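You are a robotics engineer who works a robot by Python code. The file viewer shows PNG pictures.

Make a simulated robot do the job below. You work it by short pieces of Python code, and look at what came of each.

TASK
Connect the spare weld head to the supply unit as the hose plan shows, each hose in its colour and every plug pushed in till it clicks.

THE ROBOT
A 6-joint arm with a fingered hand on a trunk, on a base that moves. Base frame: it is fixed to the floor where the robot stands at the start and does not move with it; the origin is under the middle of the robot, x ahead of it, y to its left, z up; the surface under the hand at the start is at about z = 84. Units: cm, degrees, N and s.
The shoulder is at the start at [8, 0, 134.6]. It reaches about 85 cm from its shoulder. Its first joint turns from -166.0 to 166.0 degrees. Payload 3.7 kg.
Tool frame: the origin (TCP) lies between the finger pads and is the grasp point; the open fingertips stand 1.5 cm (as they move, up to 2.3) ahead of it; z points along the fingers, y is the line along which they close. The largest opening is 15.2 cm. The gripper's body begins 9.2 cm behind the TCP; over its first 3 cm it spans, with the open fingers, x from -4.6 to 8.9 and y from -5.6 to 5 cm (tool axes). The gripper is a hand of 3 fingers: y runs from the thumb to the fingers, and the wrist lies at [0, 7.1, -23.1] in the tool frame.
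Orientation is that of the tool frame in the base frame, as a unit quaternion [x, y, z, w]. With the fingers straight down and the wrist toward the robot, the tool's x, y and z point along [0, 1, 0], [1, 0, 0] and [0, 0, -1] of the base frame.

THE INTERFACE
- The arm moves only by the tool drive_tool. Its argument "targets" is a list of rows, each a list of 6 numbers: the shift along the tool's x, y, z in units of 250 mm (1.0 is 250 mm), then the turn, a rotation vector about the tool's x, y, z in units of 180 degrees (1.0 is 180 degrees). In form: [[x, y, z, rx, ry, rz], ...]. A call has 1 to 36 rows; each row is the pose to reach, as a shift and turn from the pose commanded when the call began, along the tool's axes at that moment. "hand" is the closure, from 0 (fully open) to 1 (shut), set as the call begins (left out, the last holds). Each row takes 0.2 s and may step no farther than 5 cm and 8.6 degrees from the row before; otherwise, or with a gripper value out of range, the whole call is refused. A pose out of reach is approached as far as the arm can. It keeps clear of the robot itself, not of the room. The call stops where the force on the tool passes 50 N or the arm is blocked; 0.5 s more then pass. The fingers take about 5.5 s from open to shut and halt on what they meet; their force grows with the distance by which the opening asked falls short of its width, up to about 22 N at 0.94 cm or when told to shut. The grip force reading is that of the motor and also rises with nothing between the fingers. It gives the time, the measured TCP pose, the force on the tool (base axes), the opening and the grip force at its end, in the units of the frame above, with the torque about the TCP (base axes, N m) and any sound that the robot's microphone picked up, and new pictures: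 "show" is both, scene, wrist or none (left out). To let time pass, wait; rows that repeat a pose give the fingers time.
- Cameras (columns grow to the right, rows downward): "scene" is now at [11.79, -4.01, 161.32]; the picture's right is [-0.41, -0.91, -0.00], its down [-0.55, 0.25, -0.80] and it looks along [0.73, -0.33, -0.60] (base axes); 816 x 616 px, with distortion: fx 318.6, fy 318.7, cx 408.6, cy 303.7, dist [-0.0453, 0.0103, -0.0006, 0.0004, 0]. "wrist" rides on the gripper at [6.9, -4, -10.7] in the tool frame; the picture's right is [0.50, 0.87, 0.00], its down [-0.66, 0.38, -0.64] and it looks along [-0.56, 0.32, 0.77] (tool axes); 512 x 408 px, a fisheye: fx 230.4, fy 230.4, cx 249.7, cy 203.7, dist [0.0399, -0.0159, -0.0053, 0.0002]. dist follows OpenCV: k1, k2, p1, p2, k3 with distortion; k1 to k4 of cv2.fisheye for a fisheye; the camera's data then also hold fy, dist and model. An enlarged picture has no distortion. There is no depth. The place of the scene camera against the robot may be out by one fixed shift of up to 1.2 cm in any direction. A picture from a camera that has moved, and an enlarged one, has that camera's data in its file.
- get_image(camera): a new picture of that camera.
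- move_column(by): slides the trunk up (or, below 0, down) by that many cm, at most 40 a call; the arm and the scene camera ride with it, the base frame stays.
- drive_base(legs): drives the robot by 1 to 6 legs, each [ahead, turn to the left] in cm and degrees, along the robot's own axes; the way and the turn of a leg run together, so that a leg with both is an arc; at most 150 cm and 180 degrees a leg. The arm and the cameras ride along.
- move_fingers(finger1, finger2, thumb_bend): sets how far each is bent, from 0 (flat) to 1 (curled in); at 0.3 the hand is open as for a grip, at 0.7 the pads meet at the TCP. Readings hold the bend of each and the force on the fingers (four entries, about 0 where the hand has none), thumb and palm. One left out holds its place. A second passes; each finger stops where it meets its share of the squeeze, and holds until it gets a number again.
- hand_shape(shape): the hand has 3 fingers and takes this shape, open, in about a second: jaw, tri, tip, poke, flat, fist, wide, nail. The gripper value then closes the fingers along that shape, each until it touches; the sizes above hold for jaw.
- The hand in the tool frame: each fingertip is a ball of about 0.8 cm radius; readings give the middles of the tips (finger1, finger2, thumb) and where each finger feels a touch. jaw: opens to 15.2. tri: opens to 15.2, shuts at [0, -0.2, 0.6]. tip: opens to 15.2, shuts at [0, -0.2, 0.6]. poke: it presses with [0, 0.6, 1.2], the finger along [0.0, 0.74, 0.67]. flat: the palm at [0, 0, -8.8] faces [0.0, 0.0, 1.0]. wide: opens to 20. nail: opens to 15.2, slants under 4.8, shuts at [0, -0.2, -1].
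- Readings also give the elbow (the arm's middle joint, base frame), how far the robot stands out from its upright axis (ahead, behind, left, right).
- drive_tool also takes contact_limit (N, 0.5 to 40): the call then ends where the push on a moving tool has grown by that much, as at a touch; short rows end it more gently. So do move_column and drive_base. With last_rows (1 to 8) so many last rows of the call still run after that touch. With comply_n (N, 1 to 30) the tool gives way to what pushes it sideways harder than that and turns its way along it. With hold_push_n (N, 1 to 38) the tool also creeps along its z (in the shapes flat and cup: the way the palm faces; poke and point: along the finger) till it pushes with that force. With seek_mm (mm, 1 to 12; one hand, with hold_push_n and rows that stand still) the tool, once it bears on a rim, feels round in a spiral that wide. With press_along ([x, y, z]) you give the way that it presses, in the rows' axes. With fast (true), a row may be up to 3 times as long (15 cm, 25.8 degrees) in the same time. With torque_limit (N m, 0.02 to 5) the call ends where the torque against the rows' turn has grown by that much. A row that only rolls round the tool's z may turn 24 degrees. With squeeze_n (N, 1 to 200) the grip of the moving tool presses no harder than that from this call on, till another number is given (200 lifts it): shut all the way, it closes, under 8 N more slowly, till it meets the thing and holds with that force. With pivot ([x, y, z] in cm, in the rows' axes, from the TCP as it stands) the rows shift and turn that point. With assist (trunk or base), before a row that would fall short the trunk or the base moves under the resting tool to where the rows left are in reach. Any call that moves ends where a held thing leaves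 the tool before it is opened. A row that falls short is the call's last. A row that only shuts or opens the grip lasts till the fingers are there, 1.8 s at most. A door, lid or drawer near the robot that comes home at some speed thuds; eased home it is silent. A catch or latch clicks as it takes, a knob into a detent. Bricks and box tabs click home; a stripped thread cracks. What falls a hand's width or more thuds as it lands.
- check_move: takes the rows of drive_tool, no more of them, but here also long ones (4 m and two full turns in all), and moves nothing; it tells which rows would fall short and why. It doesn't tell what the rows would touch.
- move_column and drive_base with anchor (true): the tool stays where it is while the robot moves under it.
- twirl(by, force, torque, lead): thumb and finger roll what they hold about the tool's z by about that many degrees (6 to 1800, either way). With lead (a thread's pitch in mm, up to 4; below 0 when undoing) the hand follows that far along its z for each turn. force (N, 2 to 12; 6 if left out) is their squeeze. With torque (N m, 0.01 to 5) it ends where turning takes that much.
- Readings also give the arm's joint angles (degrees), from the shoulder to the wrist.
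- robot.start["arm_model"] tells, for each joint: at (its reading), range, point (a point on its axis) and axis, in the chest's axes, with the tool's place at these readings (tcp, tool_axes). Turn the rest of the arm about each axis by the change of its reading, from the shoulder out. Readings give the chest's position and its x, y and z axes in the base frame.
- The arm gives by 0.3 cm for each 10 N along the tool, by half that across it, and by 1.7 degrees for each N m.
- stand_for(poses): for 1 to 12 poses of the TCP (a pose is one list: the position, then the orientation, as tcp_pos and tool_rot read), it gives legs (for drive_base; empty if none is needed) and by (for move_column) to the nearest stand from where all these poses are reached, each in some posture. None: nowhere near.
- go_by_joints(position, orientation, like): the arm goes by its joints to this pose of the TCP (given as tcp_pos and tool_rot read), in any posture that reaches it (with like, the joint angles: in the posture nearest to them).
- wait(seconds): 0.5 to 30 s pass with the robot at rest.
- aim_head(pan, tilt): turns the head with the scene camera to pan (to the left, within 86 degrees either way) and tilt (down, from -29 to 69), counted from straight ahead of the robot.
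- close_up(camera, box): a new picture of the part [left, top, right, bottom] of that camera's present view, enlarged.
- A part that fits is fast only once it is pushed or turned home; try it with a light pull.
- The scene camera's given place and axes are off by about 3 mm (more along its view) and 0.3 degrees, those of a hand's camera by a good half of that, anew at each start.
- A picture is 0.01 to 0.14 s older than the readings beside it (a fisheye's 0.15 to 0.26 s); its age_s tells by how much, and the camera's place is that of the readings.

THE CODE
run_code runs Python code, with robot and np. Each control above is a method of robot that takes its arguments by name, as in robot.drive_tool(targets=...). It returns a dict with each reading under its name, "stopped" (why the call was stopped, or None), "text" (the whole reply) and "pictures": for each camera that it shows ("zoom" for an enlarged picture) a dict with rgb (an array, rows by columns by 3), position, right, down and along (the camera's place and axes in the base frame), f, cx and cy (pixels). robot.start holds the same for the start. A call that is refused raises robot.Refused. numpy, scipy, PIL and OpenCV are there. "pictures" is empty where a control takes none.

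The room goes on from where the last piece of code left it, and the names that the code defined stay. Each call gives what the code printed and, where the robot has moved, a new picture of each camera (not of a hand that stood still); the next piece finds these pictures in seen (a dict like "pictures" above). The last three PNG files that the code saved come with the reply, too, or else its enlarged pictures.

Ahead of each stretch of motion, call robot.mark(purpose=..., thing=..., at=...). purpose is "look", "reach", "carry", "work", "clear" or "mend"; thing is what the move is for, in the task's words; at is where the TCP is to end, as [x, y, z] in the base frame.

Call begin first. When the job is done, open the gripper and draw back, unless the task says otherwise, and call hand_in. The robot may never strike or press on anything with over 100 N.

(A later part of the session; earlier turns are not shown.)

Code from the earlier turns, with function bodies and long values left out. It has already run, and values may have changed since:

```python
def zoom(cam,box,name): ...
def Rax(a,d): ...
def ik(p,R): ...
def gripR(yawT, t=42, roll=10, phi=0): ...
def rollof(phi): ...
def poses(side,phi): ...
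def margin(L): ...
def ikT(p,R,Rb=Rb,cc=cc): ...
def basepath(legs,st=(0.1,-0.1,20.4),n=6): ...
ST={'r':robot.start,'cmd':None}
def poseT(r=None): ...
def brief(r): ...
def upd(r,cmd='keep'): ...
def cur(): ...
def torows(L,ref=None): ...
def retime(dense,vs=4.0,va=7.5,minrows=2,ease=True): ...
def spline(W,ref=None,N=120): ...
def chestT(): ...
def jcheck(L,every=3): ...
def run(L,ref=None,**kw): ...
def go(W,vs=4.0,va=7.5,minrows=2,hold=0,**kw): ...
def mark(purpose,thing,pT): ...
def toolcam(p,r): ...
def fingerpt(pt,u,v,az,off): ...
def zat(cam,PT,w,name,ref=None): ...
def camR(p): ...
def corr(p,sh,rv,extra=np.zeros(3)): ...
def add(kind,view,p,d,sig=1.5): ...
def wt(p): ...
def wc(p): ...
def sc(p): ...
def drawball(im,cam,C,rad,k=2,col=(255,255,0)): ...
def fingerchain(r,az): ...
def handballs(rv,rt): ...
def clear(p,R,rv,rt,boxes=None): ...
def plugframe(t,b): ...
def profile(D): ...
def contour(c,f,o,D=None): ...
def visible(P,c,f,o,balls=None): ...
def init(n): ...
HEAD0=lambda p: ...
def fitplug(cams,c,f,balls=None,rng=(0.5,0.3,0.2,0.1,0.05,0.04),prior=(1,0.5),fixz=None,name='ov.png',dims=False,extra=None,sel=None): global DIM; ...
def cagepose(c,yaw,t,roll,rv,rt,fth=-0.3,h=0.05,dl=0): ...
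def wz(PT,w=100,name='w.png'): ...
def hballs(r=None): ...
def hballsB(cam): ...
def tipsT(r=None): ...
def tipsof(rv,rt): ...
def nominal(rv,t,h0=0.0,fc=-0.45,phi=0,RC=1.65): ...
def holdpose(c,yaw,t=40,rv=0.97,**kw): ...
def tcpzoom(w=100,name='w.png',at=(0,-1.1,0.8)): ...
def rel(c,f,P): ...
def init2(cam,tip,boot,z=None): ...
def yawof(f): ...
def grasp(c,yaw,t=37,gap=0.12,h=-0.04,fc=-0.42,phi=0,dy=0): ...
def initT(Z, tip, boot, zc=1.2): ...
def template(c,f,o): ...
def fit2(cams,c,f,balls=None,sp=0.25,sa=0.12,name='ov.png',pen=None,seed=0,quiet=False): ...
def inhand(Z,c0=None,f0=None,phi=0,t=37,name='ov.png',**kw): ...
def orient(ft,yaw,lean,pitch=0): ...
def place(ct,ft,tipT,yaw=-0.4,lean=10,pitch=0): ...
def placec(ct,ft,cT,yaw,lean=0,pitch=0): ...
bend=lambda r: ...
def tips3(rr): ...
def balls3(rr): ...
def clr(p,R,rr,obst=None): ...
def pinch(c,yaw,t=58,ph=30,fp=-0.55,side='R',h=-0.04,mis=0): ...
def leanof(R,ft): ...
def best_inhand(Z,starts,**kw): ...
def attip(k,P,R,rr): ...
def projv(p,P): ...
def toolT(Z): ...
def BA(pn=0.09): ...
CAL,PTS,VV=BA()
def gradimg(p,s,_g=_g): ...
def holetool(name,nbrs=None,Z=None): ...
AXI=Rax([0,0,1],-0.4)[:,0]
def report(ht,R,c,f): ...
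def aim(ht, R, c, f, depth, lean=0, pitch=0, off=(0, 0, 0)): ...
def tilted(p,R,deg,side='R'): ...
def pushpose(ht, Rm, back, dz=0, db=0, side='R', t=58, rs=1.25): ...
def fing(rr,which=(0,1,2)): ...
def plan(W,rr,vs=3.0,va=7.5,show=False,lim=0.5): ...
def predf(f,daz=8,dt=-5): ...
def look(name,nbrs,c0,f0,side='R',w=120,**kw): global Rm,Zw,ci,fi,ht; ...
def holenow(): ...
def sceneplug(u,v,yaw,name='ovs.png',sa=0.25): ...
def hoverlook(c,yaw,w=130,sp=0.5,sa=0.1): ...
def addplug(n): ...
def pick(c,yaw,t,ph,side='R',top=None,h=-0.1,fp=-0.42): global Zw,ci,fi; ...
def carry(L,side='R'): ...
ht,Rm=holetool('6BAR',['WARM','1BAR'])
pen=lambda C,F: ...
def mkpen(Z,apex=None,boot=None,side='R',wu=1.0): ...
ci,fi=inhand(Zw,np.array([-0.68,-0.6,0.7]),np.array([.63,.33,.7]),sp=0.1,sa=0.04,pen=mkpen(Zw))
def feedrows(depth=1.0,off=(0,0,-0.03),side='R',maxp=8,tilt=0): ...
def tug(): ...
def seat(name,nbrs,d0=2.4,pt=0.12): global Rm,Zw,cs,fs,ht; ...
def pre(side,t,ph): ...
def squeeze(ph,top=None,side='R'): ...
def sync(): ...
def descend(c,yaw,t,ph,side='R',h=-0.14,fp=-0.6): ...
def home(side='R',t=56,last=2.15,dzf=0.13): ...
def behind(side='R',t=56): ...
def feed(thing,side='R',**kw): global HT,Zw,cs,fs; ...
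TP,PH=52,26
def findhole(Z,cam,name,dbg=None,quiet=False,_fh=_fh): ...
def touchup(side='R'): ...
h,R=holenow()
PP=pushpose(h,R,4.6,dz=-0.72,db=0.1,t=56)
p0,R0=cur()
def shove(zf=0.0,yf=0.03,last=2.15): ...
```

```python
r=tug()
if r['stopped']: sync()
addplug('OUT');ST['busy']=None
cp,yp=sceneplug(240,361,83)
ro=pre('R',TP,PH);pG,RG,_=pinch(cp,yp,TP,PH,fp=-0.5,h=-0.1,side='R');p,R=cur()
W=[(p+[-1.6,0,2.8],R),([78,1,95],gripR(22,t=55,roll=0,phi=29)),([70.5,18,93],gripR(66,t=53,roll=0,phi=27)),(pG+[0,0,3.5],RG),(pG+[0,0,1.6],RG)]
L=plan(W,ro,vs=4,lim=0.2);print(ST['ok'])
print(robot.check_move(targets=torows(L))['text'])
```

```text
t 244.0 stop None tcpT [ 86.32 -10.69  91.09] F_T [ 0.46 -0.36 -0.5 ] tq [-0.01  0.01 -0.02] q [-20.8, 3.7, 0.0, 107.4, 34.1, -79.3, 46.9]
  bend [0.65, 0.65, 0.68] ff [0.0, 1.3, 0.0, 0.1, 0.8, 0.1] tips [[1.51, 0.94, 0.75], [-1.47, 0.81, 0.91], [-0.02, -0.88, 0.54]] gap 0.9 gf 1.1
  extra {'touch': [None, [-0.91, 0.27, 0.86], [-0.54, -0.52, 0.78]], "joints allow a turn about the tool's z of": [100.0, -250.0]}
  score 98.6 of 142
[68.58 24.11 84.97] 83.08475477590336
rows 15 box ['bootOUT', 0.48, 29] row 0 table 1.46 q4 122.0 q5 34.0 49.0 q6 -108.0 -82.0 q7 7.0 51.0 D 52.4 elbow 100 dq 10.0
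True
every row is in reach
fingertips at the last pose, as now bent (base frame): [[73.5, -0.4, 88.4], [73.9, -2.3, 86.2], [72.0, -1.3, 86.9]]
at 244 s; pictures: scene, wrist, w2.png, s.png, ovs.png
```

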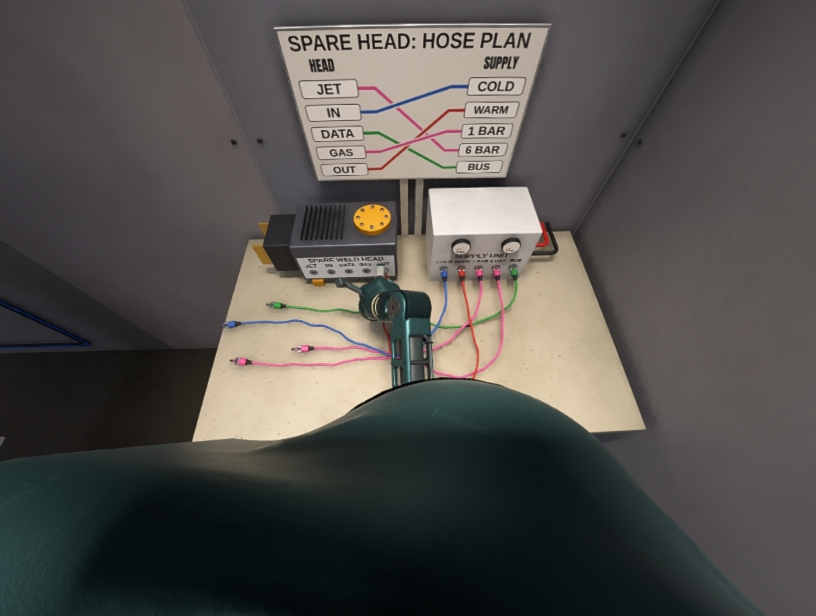

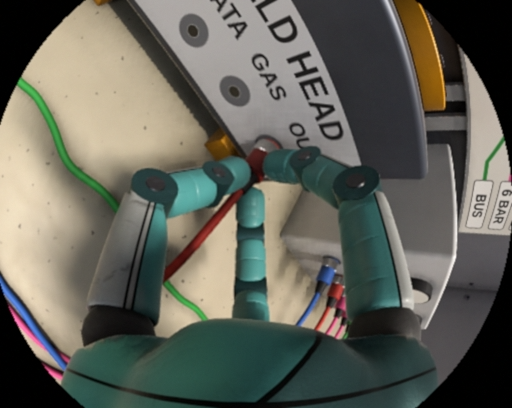

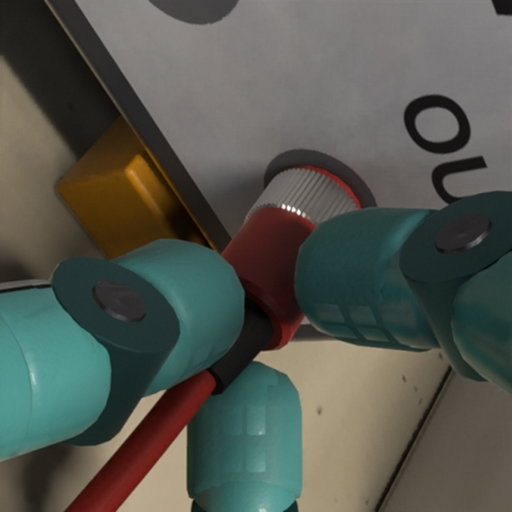

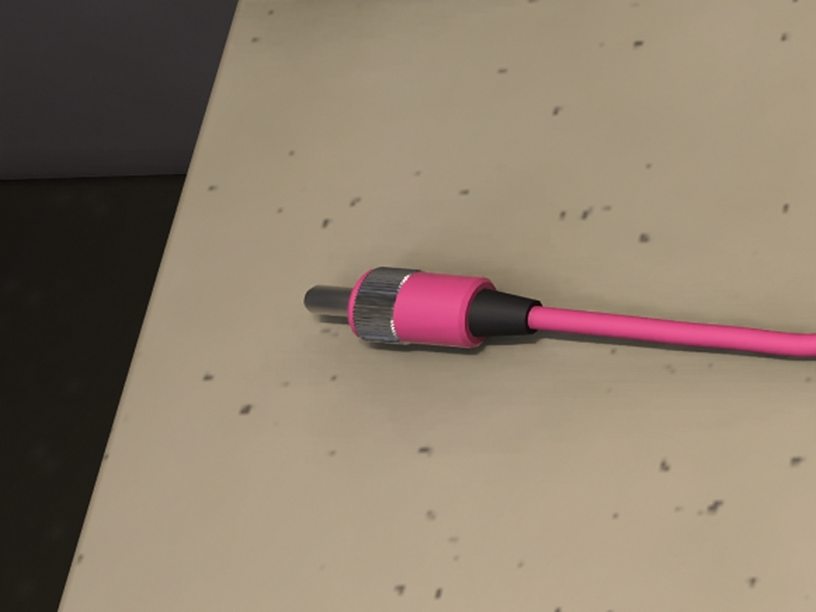

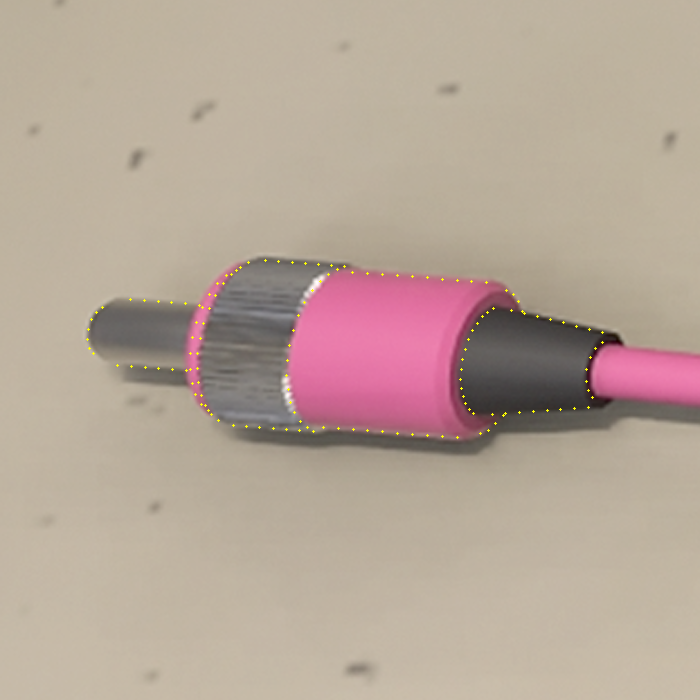

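```python
mark('clear','red hose plug in OUT',W[0][0]);fing(ro)
mark('reach','free plug of the pink hose from 1 BAR',pG);r=run(L+[L[-1]])
cp,yp=hoverlook(cp,yp)
zoom('scene',[340,300,480,405],'s.png')
```

```text
t 245.2 stop None tcpT [ 86.16 -10.64  91.12] F_T [0.09 0.03 0.9 ] tq [0.01 0.03 0.02] q [-20.8, 3.6, 0.0, 107.5, 34.1, -79.3, 47.0]
  bend [0.66, 0.62, 0.62] ff [0.1, 0.1, 0.0, 0.0, 0.1, 0.0] tips [[1.42, 0.77, 0.77], [-2.0, 1.12, 0.81], [-0.05, -2.2, 0.45]] gap 1.8 gf 0.1
  extra {'mean force': [0.15, -0.14, -0.06]}
t 248.8 stop None tcpT [68.81 23.71 87.5 ] F_T [ 0.45  0.81 -0.7 ] tq [-0.02 -0.01  0.02] q [-54.1, 22.2, 0.0, 75.1, 46.4, -104.1, 6.9]
  bend [0.66, 0.64, 0.62] ff [0.1, 0.0, 0.0, 0.1, 0.0, 0.0] tips [[1.27, 0.82, 0.75], [-1.69, 0.94, 0.75], [0.03, -2.32, 0.66]] gap 1.89 gf 0.1
  extra {"joints allow a turn about the tool's z of": [150.0, -180.0]}
  score 65.3 of 112
tool c [-1.53 -1.18  1.58] f [0.54 0.27 0.79] T c [68.43 23.84 85.04] yaw 82.5 pitch -0.6 t 52.6
[[1.41, -0.56, 3.19, 3.24], [-0.17, -1.98, 1.12, 2.27], [-0.19, 1.71, 1.27, 2.13]]
  plug (command frame) [68.53 23.88 84.92] yaw 82.8
at 249 s; pictures: scene, wrist, w.png, ov.png, s.png
```

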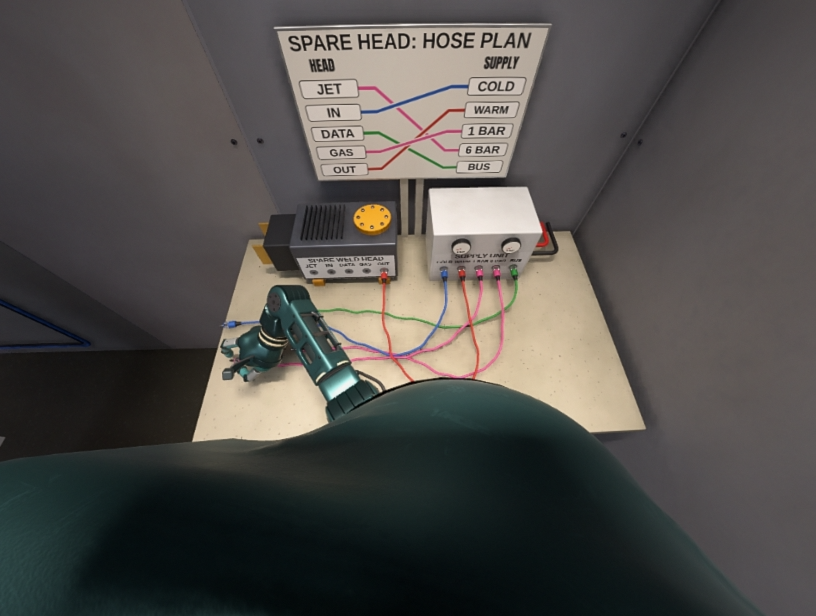

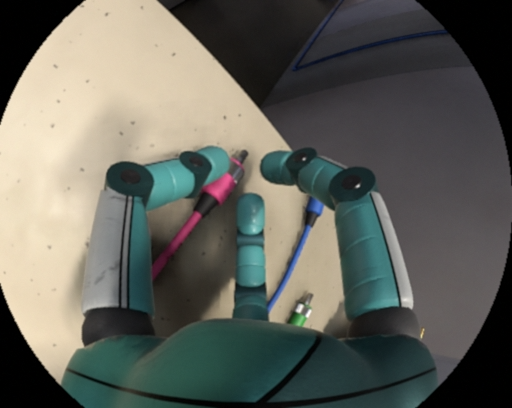

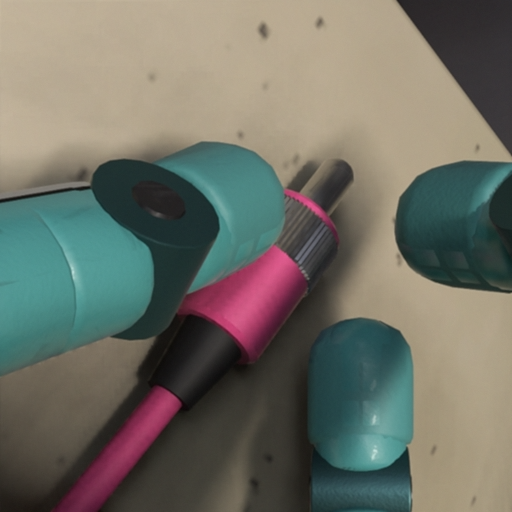

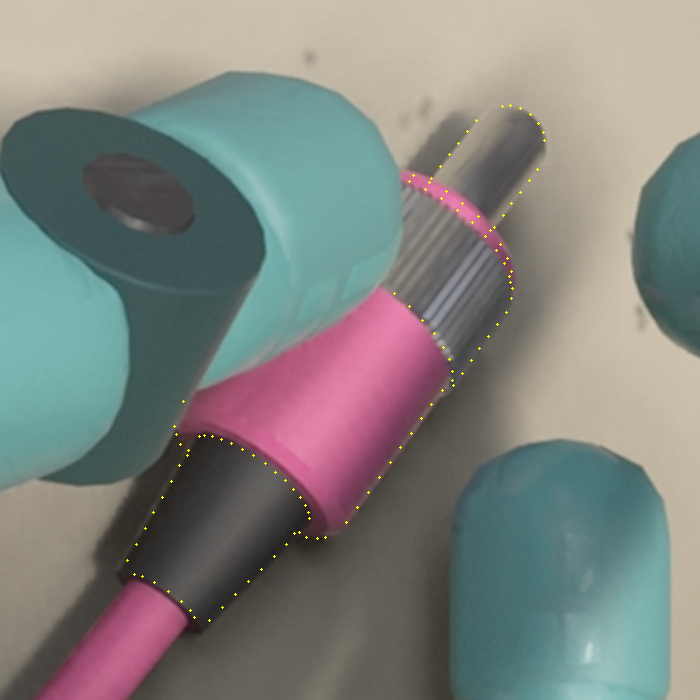

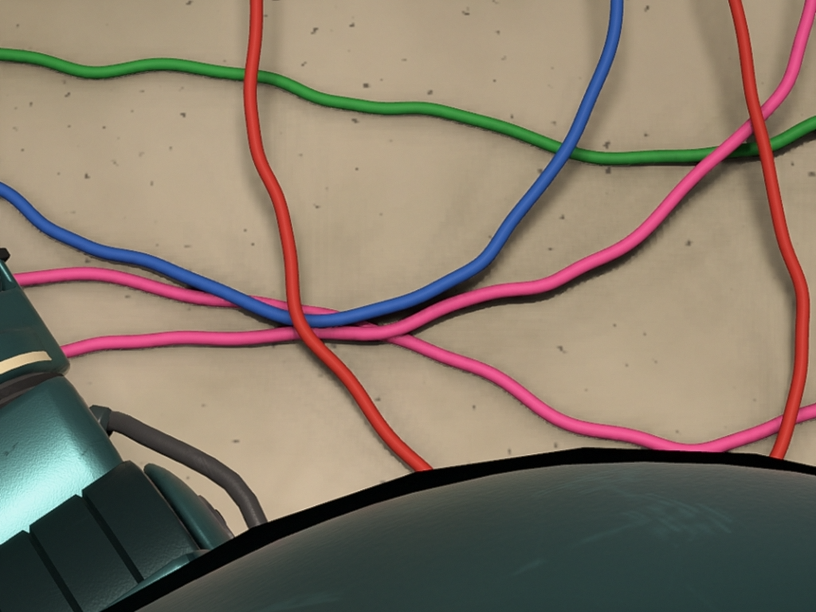

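```python
ok=pick(cp,yp,TP,PH,'R',h=0.07,fp=-0.55,top=1.05);print(ok)
p,R=cur();fe=predf(fi,0,-7)
W=[(p+[0,0,1.8],R),placec(ci,fi,[66.5,20,90.5],62,lean=2),placec(ci,fe,[66.5,8,95],25,lean=3),placec(ci,fe,[73,-3,95],5,lean=3),placec(ci,fe,[80,-6,93],0,lean=3,pitch=2),place(ci,fe,PTS['GAS']+[-2.8,0,0.6],lean=3,pitch=4),place(ci,fe,PTS['GAS']+[-1,0,0],lean=3,pitch=4)]
L=plan(W,ro,vs=2.6,va=6);print(ST['ok'],leanof(R,fi));print(robot.check_move(targets=torows(L))['text'])
```

```text
t 250.5 stop None tcpT [68.68 23.41 86.06] F_T [-0.34 -0.23  3.  ] tq [0.   0.04 0.02] q [-53.8, 21.9, 0.0, 72.6, 45.9, -102.2, 4.6]
  bend [0.66, 0.64, 0.62] ff [0.1, 0.5, 0.0, 0.0, 1.8, 0.0] tips [[1.27, 0.82, 0.75], [-1.66, 0.97, 0.46], [0.03, -2.32, 0.66]] gap 1.84 gf 1.0
  extra {'touch': [None, [-2.48, 0.88, 1.16], [-0.41, -2.45, 1.51]], "joints allow a turn about the tool's z of": [150.0, -170.0]}
t 251.8 stop None tcpT [68.68 23.35 86.05] F_T [-0.08 -0.35  0.4 ] tq [-0.01  0.01  0.02] q [-53.8, 21.8, 0.0, 72.8, 45.8, -102.3, 4.6]
  bend [0.68, 0.65, 0.64] ff [0.0, 1.9, 0.0, 0.1, 1.9, 0.0] tips [[1.05, 0.56, 0.62], [-1.43, 0.78, 0.81], [0.03, -1.92, 0.6]] gap 1.23 gf 2.0
  extra {'mean force': [-0.2, -0.12, 1.81], 'touch': [None, [-1.14, 0.26, 0.74], [-0.3, -1.25, 0.65]]}
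  score 61.7 of 104
tool c [-0.23 -0.49  1.  ] f [0.56 0.23 0.8 ] T c [68.41 23.92 85.1 ] yaw 85.0 pitch -1.0 t 53.0
[[0.65, -0.4, 1.52, 1.57], [-0.53, -1.65, -0.3, 1.67], [-0.51, 1.42, -0.08, 1.42]]
True
rows 24 box ['bootOUT', 1.32, 27] row 23 table 1.04 q4 139.0 q5 26.0 48.0 q6 -106.0 -79.0 q7 7.0 77.0 D 52.4 elbow 100 dq 9.0
True 2.5903644857782977
every row is in reach
fingertips at the last pose, as now bent (base frame): [[79.4, -36.6, 91.6], [77.8, -37.1, 89.9], [78.9, -34.3, 89.9]]
at 252 s; pictures: scene, wrist, w0.png, ov0.png
```

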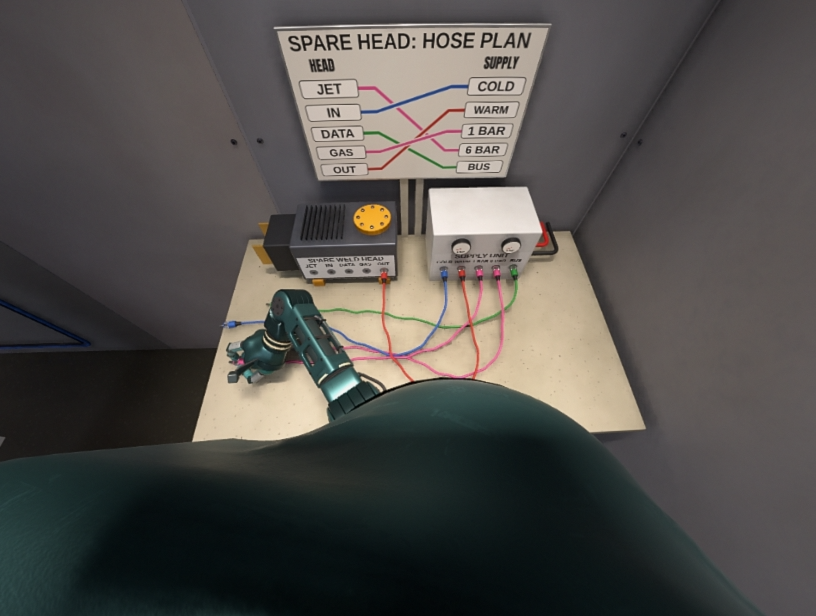

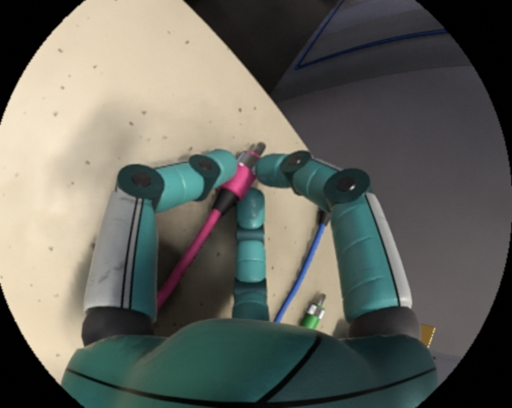

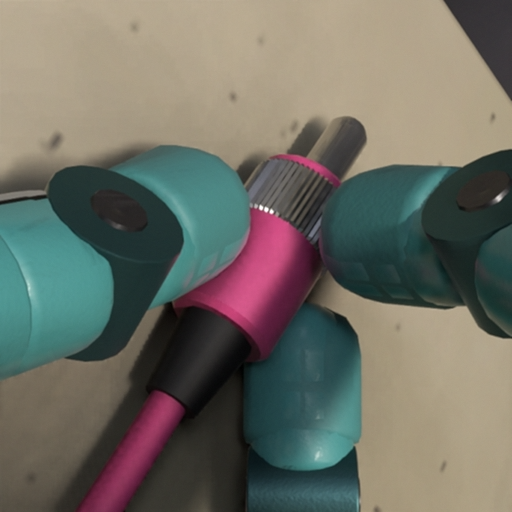

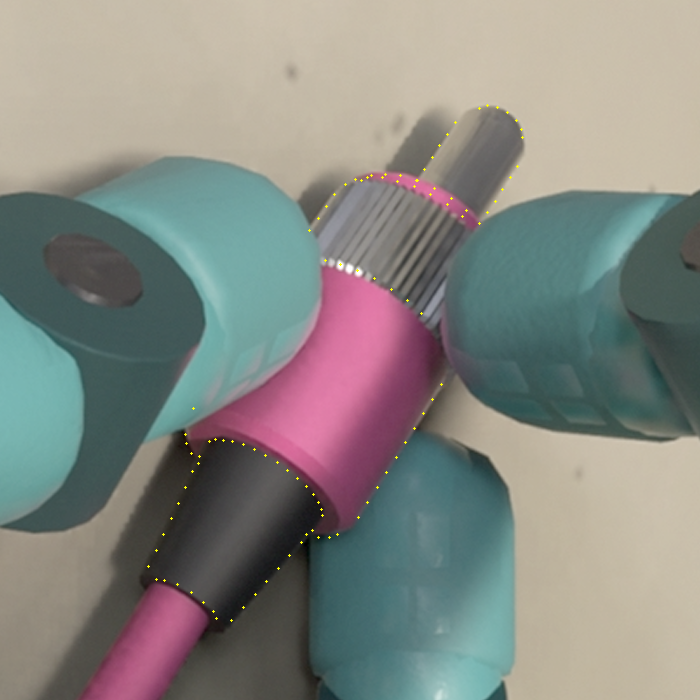

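```python
r=fing([1.05,1.08,1.74],which=(1,2));touchup()
ff=r['finger forces']
if 2.3<ff[1]<7:
    mark('carry','pink hose plug (from 1 BAR) to GAS',L[-1][0]);carry(L)
    look('GAS',['IN','DATA','GAS'],ci,fe)
```

```text
t 252.8 stop None tcpT [68.65 23.37 86.02] F_T [-0.21  0.56  1.2 ] tq [ 0.02  0.03 -0.01] q [-53.8, 21.8, 0.0, 72.7, 45.9, -102.3, 4.6]
  bend [0.68, 0.67, 0.66] ff [0.0, 5.6, 0.0, 0.1, 6.6, 0.0] tips [[1.05, 0.56, 0.62], [-1.27, 0.64, 0.69], [-0.03, -1.84, 0.68]] gap 1.2 gf 6.4
  extra {'mean force': [-0.21, -0.39, 1.08], 'touch': [None, [-0.92, 0.18, 0.67], [-0.27, -1.48, 0.77]]}
  touch offsets [[-0.56, 0.12, 0.1], [0.43, -0.02, -0.1]]
t 258.2 stop None tcpT [85.89 -6.44 90.86] F_T [ 0.09 -0.82  0.  ] tq [-0.01 -0.01 -0.04] q [-28.9, 6.4, 0.0, 106.9, 29.4, -79.3, 62.4]
  bend [0.68, 0.66, 0.66] ff [0.0, 5.4, 0.1, 0.0, 5.4, 0.1] tips [[1.05, 0.56, 0.62], [-1.27, 0.64, 0.69], [-0.03, -1.84, 0.68]] gap 1.2 gf 5.5
  extra {'touch': [None, [-1.01, 0.16, 0.61], [-0.27, -1.31, 0.75]], "joints allow a turn about the tool's z of": [80.0, -250.0]}
  hole IN [90.45  2.99 90.23] offset [ 0.    0.03 -0.03] r 0.38 score 1.16
  hole DATA [90.42 -1.65 90.23] offset [ 0.   -0.02 -0.03] r 0.38 score 1.19
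  hole GAS [90.39 -6.28 90.24] offset [ 0.   -0.06 -0.02] r 0.38 score 1.19
  hole shift [-0.08 -0.    0.07] res [ 0.4  0.1  0.  -0.3 -0.3  0. ]
  score 62.2 of 102
tool c [-0.19 -0.5   1.02] f [0.58 0.28 0.76] T c [86.44 -6.11 89.91] yaw -2.4 pitch 0.5 t 49.6
[[0.72, -0.4, 1.46, 1.52], [-0.56, -1.5, -0.14, 1.51], [-0.54, 1.27, -0.13, 1.28]]
  tip-hole (a,b,z) [-0.94 -0.06 -0.19] yaw -2.5 pitch 0.4
at 258 s; pictures: scene, wrist, hz.png, w.png, ov.png
```

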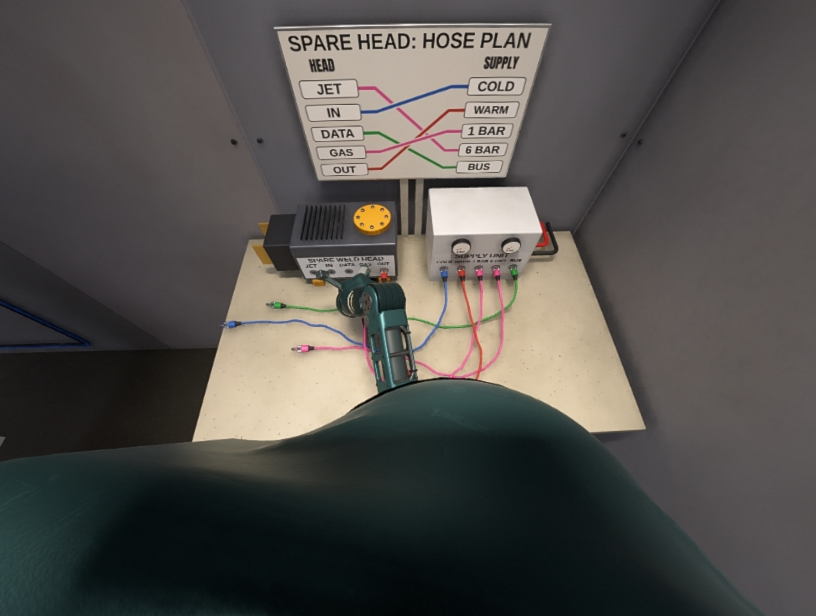

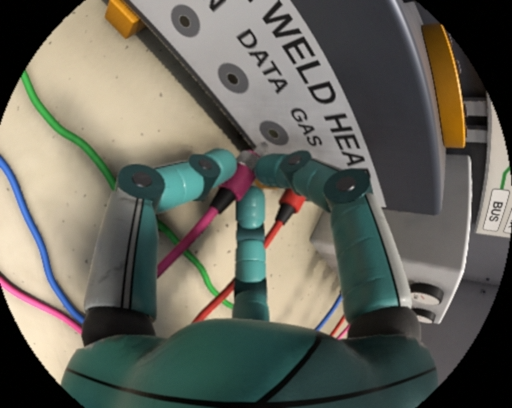

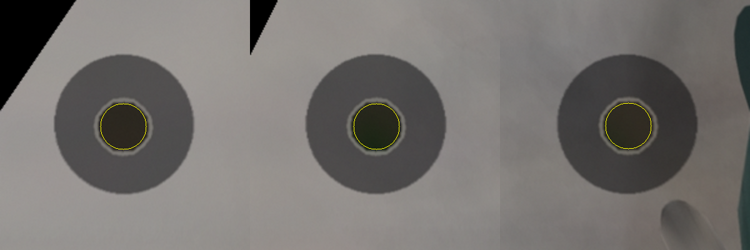

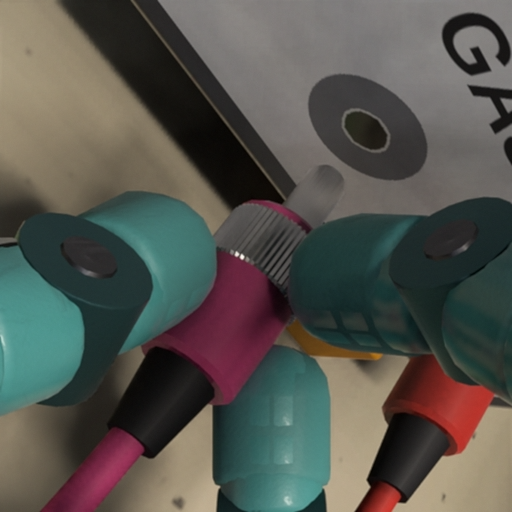

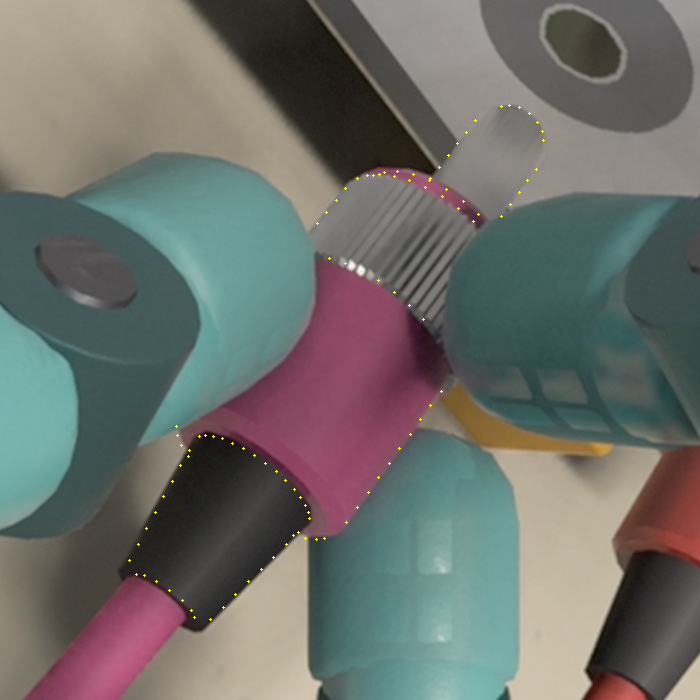

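```python
rr=np.linalg.norm(np.array(ST['r']['fingertips'])[:,:2],axis=1)
kw=dict(depth=1.05,off=(0,0,0),tilt=2,maxp=5)
Lf=feedrows(**kw);C_=[clr(p,R,rr) for p,R in Lf];print([c[:2] for c in C_][-3:])
if min(c[1] for c in C_)>0.1:
    ok=feed('pink hose plug into GAS',**kw);print(ok)
```

```text
[['bootOUT', 0.18], ['bootOUT', 0.12], ['bootOUT', 0.12]]
t 261.0 stop None tcpT [87.67 -6.61 91.18] F_T [-3.05  1.32  0.  ] tq [ 0.03  0.01 -0.02] q [-27.5, 8.5, 0.0, 103.5, 31.4, -78.5, 57.7]
  bend [0.68, 0.66, 0.66] ff [0.0, 5.4, 0.0, 0.1, 5.5, 0.0] tips [[1.05, 0.56, 0.62], [-1.27, 0.64, 0.69], [0.06, -1.85, 0.68]] gap 1.17 gf 5.0
  extra {'touch': [None, [-0.95, 0.16, 0.64], [-0.33, -1.32, 0.7]], "joints allow a turn about the tool's z of": [80.0, -250.0]}
  score 60.3 of 101
tool c [-0.14 -0.54  0.84] f [0.57 0.28 0.77] T c [88.11 -6.2  90.37] yaw -0.4 pitch 1.4 t 50.4
[[0.82, -0.46, 1.34, 1.41], [-0.43, -1.56, -0.27, 1.59], [-0.38, 1.26, -0.22, 1.28]]
  tip-hole (a,b,z) [0.74 0.04 0.23] yaw -0.6 pitch 1.6
True
at 261 s; pictures: scene, wrist, w0.png, ov0.png
```

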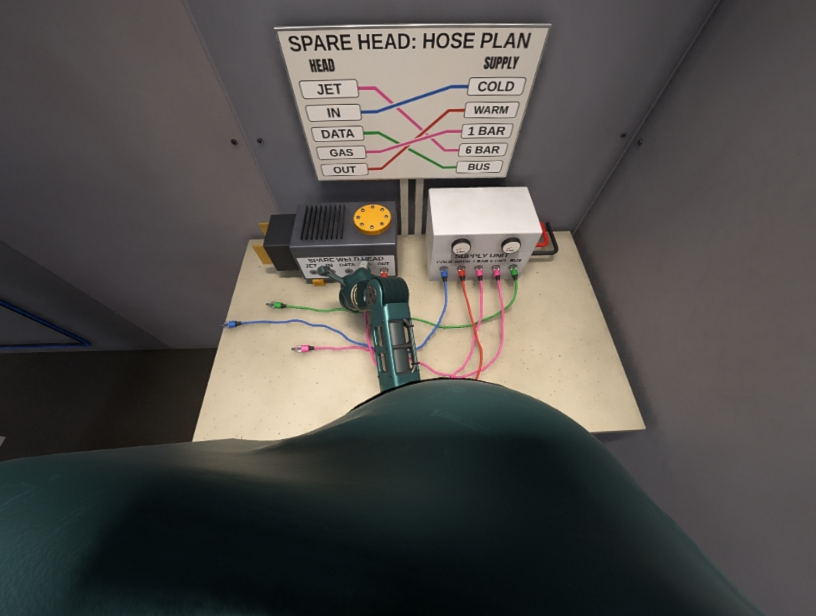

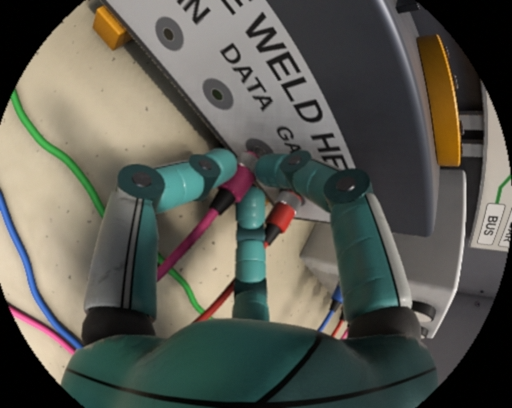

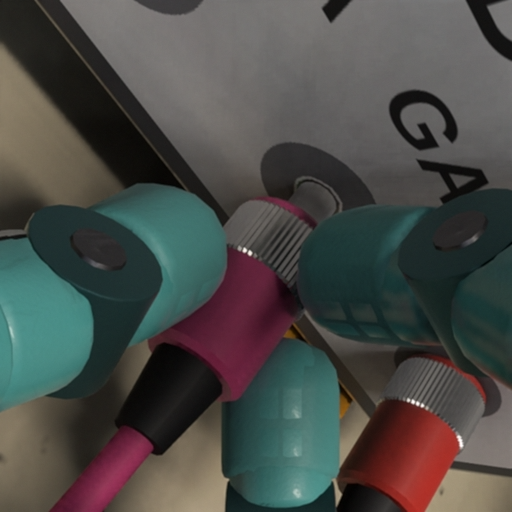

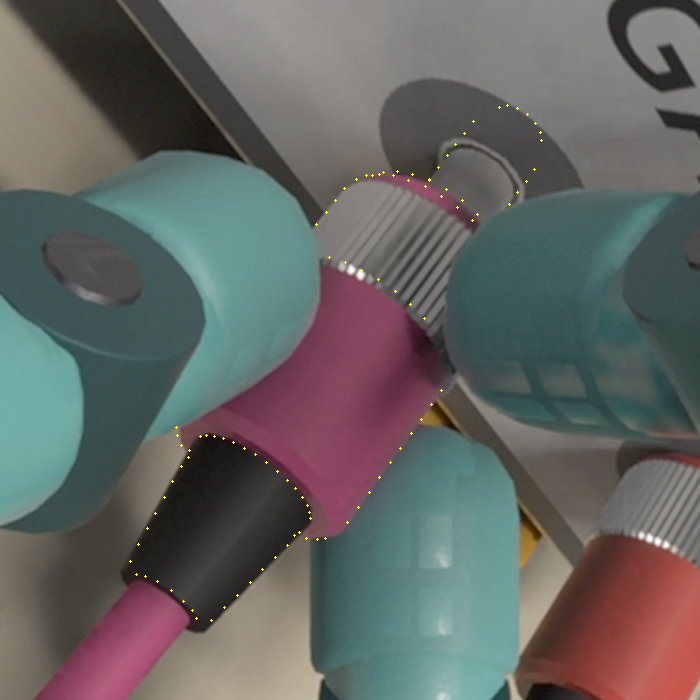

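```python
def behind2(name,nbrs,back=4.6,dz=-0.55):
    global B_,m_
    T=np.linalg.norm(np.array(ST['r']['fingertips'])[:,:2],axis=1)
    fing([1.65,T[1]+0.45,T[2]+0.38]);h,R=holenow();p0,R0=cur()
    r=go([(p0-1.3*AXI+[0,0,-0.05],R0),pushpose(h,R,back,dz=dz,t=56)],vs=0.8,va=5,hold=1)
    ST['busy']=name;e=seat(name,nbrs,pt=0.07,d0=2.25)
    B_=Rm@(cs-2.42*fs-ht);tp=tips3([1.25]*3);m_=Rm@((tp[1]+tp[2])/2+[0,0,0.08]-ht);print('boot',B_,'tips would close at',m_);return e
e=behind2('GAS',['IN','DATA','GAS'])
```

```text
t 262.1 stop None tcpT [87.93 -6.49 91.24] F_T [0.32 0.87 0.8 ] tq [0.   0.   0.02] q [-27.4, 8.7, 0.0, 103.3, 31.4, -78.3, 57.5]
  bend [0.65, 0.65, 0.62] ff [0.1, 0.0, 0.0, 0.1, 0.1, 0.1] tips [[1.53, 0.89, 0.67], [-1.66, 0.92, 0.6], [0.01, -2.43, 0.72]] gap 2.13 gf 0.0
  extra {'mean force': [-0.48, 0.22, -0.22]}
t 263.6 stop None tcpT [85.54 -6.34 90.54] F_T [ 0.24 -0.66 -0.1 ] tq [0.01 0.01 0.01] q [-29.0, 3.0, 0.0, 107.1, 29.7, -74.6, 52.8]
  bend [0.65, 0.65, 0.63] ff [0.0, 0.0, 0.0, 0.0, 0.0, 0.0] tips [[1.53, 0.89, 0.67], [-1.61, 1.0, 0.61], [0.01, -2.43, 0.72]] gap 2.07 gf 0.0
  extra {"joints allow a turn about the tool's z of": [160.0, -330.0]}
  hole IN [90.45  3.09 89.84] offset [ 0.    0.12 -0.42] r 0.38 score 1.15
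  hole DATA [90.42 -1.55 89.94] offset [ 0.    0.08 -0.32] r 0.38 score 1.17
  ring GAS [90.39 -6.16 90.02] offset [ 0.    0.06 -0.24] r 1.11 score 0.47
  hole shift [-0.08  0.09 -0.25] res [ 3.7 -2.3  0.6  0.2 -3.4  1.8]
  score 68.4 of 121
tool c [0.87 0.47 2.65] f [0.58 0.3  0.76] T c [88.29 -6.32 89.88] yaw 1.5 pitch 7.0 t 49.1
[[-0.98, 0.01, 1.89, 1.89], [-2.82, -1.61, -0.08, 1.61], [-2.83, 2.17, -0.41, 2.21]]
  tip-hole (a,b,z) [0.92 0.05 0.15] yaw 1.5 pitch 6.9
boot [-4.39 -0.09 -0.49] tips would close at [-4.5  -0.04 -0.45]
at 264 s; pictures: scene, wrist, hz.png, w.png, ov.png
```

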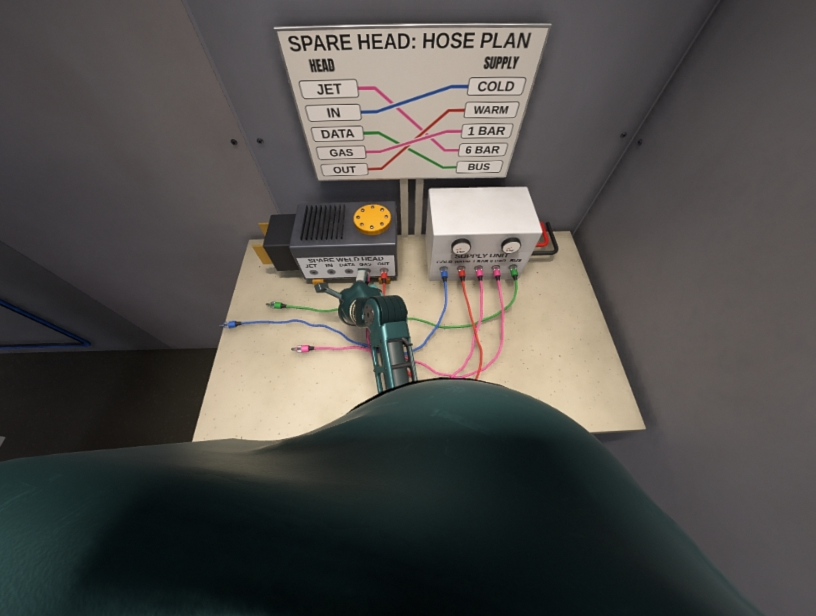

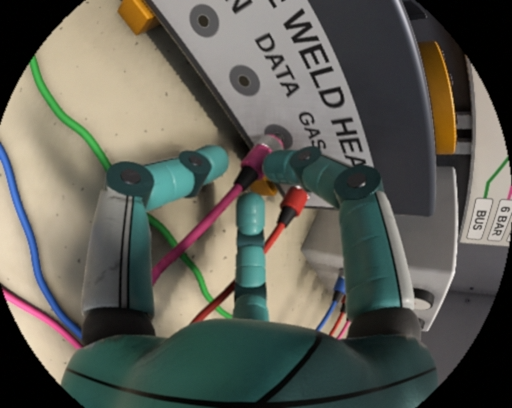

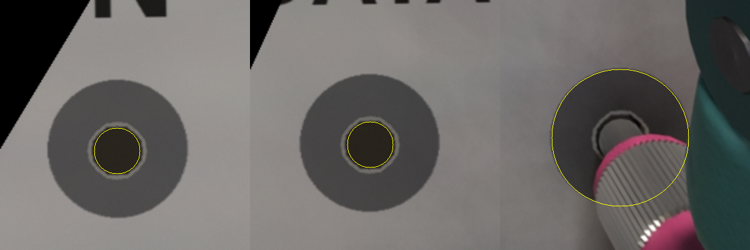

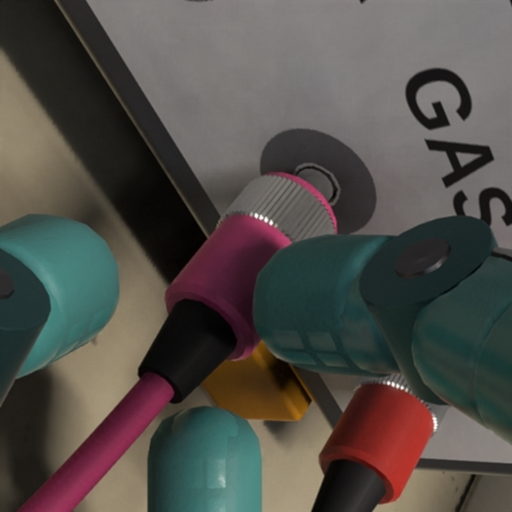

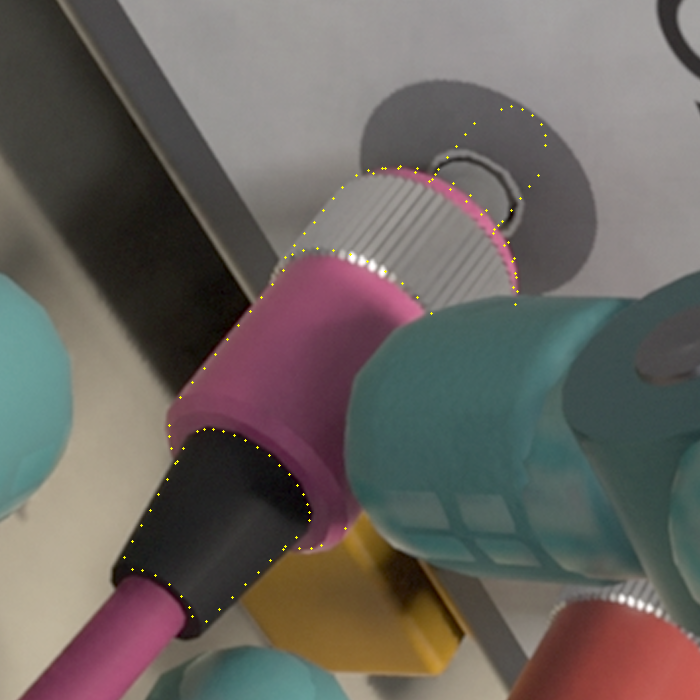

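```python
def bootgrip(name,nbrs,low=0.17):
    d=np.array([0,B_[1]-m_[1],B_[2]-low-m_[2]]);p0,R0=cur()
    if abs(B_[0]-m_[0])>0.25: d[0]=B_[0]-m_[0]
    if d[2]<-0.1 or np.linalg.norm(d)>0.28: go([(p0+d,R0)],vs=0.4,hold=1)
    fing([0.97]*3,which=(1,2));u=touchup();e=seat(name,nbrs,pt=0.07,d0=2.2)
    T=(np.array(ST['r']['fingertips'])-ht)@Rm.T;B=Rm@(cs-2.42*fs-ht);m=(T[1]+T[2])/2;print('boot',B,'tips',m,'u',u);return u,m[2]-B[2]
u,dzb=bootgrip('GAS',['IN','DATA','GAS'])
if u is not None and u>-0.12 and dzb<0.1: r=shove(zf=0.0)
```

```text
t 264.3 stop None tcpT [85.59 -6.16 90.17] F_T [ 0.48 -0.14 -0.6 ] tq [-0.04  0.02  0.  ] q [-29.0, 3.0, 0.0, 106.6, 29.8, -74.2, 52.6]
  bend [0.65, 0.65, 0.63] ff [0.0, 0.1, 0.1, 0.0, 0.0, 0.0] tips [[1.53, 0.89, 0.67], [-1.59, 0.84, 0.63], [0.01, -2.43, 0.72]] gap 2.07 gf 0.1
  extra {"joints allow a turn about the tool's z of": [160.0, -330.0]}
t 265.6 stop None tcpT [85.57 -6.17 90.17] F_T [-0.01  0.32  0.1 ] tq [-0.02 -0.01 -0.03] q [-29.0, 2.9, 0.0, 106.6, 29.8, -74.2, 52.6]
  bend [0.65, 0.67, 0.69] ff [0.2, 1.3, 0.1, 0.0, 1.7, 0.0] tips [[1.53, 0.89, 0.67], [-1.15, 0.61, 0.7], [0.04, -1.22, 0.7]] gap 1.07 gf 1.4
  extra {'mean force': [-0.27, -0.16, 0.03], 'touch': [None, [-0.52, 0.25, 0.57], [-0.13, -0.44, 0.57]]}
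  touch offsets [[0.1, 0.63, 0.37], [0.02, -0.76, 0.28]]
  hole IN [90.45  3.09 90.04] offset [ 0.    0.12 -0.22] r 0.38 score 1.16
  hole DATA [90.42 -1.52 90.05] offset [ 0.    0.1  -0.21] r 0.38 score 1.17
  ring GAS [90.39 -6.13 90.06] offset [ 0.    0.09 -0.2 ] r 1.11 score 0.46
  hole shift [-0.05  0.11 -0.17] res [ 0.4 -0.2  0.2 -0.1 -0.2  0.4]
  score 53.5 of 99
tool c [1.16 0.58 2.35] f [0.54 0.33 0.78] T c [88.24 -6.11 89.93] yaw -1.4 pitch 5.1 t 50.9
[[-1.01, -0.1, 1.43, 1.43], [-2.51, -1.23, -0.5, 1.33], [-2.48, 0.95, -0.41, 1.04]]
  tip-hole (a,b,z) [0.83 0.03 0.11] yaw -1.5 pitch 5.1
boot [-4.51  0.17 -0.37] tips [-4.55  0.03 -0.83] u 0.3250431329262
t 268.8 stop None tcpT [86.77 -6.11 90.77] F_T [-18.47   1.45  -4.5 ] tq [0.06 0.19 0.03] q [-28.5, 6.2, 0.0, 104.2, 30.1, -76.2, 53.1]
  bend [0.65, 0.66, 0.7] ff [0.1, 7.4, 0.1, 0.1, 12.2, 0.0] tips [[1.53, 0.89, 0.67], [-1.32, 0.76, 0.86], [-0.05, -1.03, 0.68]] gap 0.99 gf 10.0
  extra {'touch': [None, [-0.78, 0.52, 1.02], [-0.04, -0.68, 1.09]], "joints allow a turn about the tool's z of": [90.0, -260.0], 'heard': 'snap'}
SNAP
at 269 s; pictures: scene, wrist, w.png, ov.png, w1.png
```

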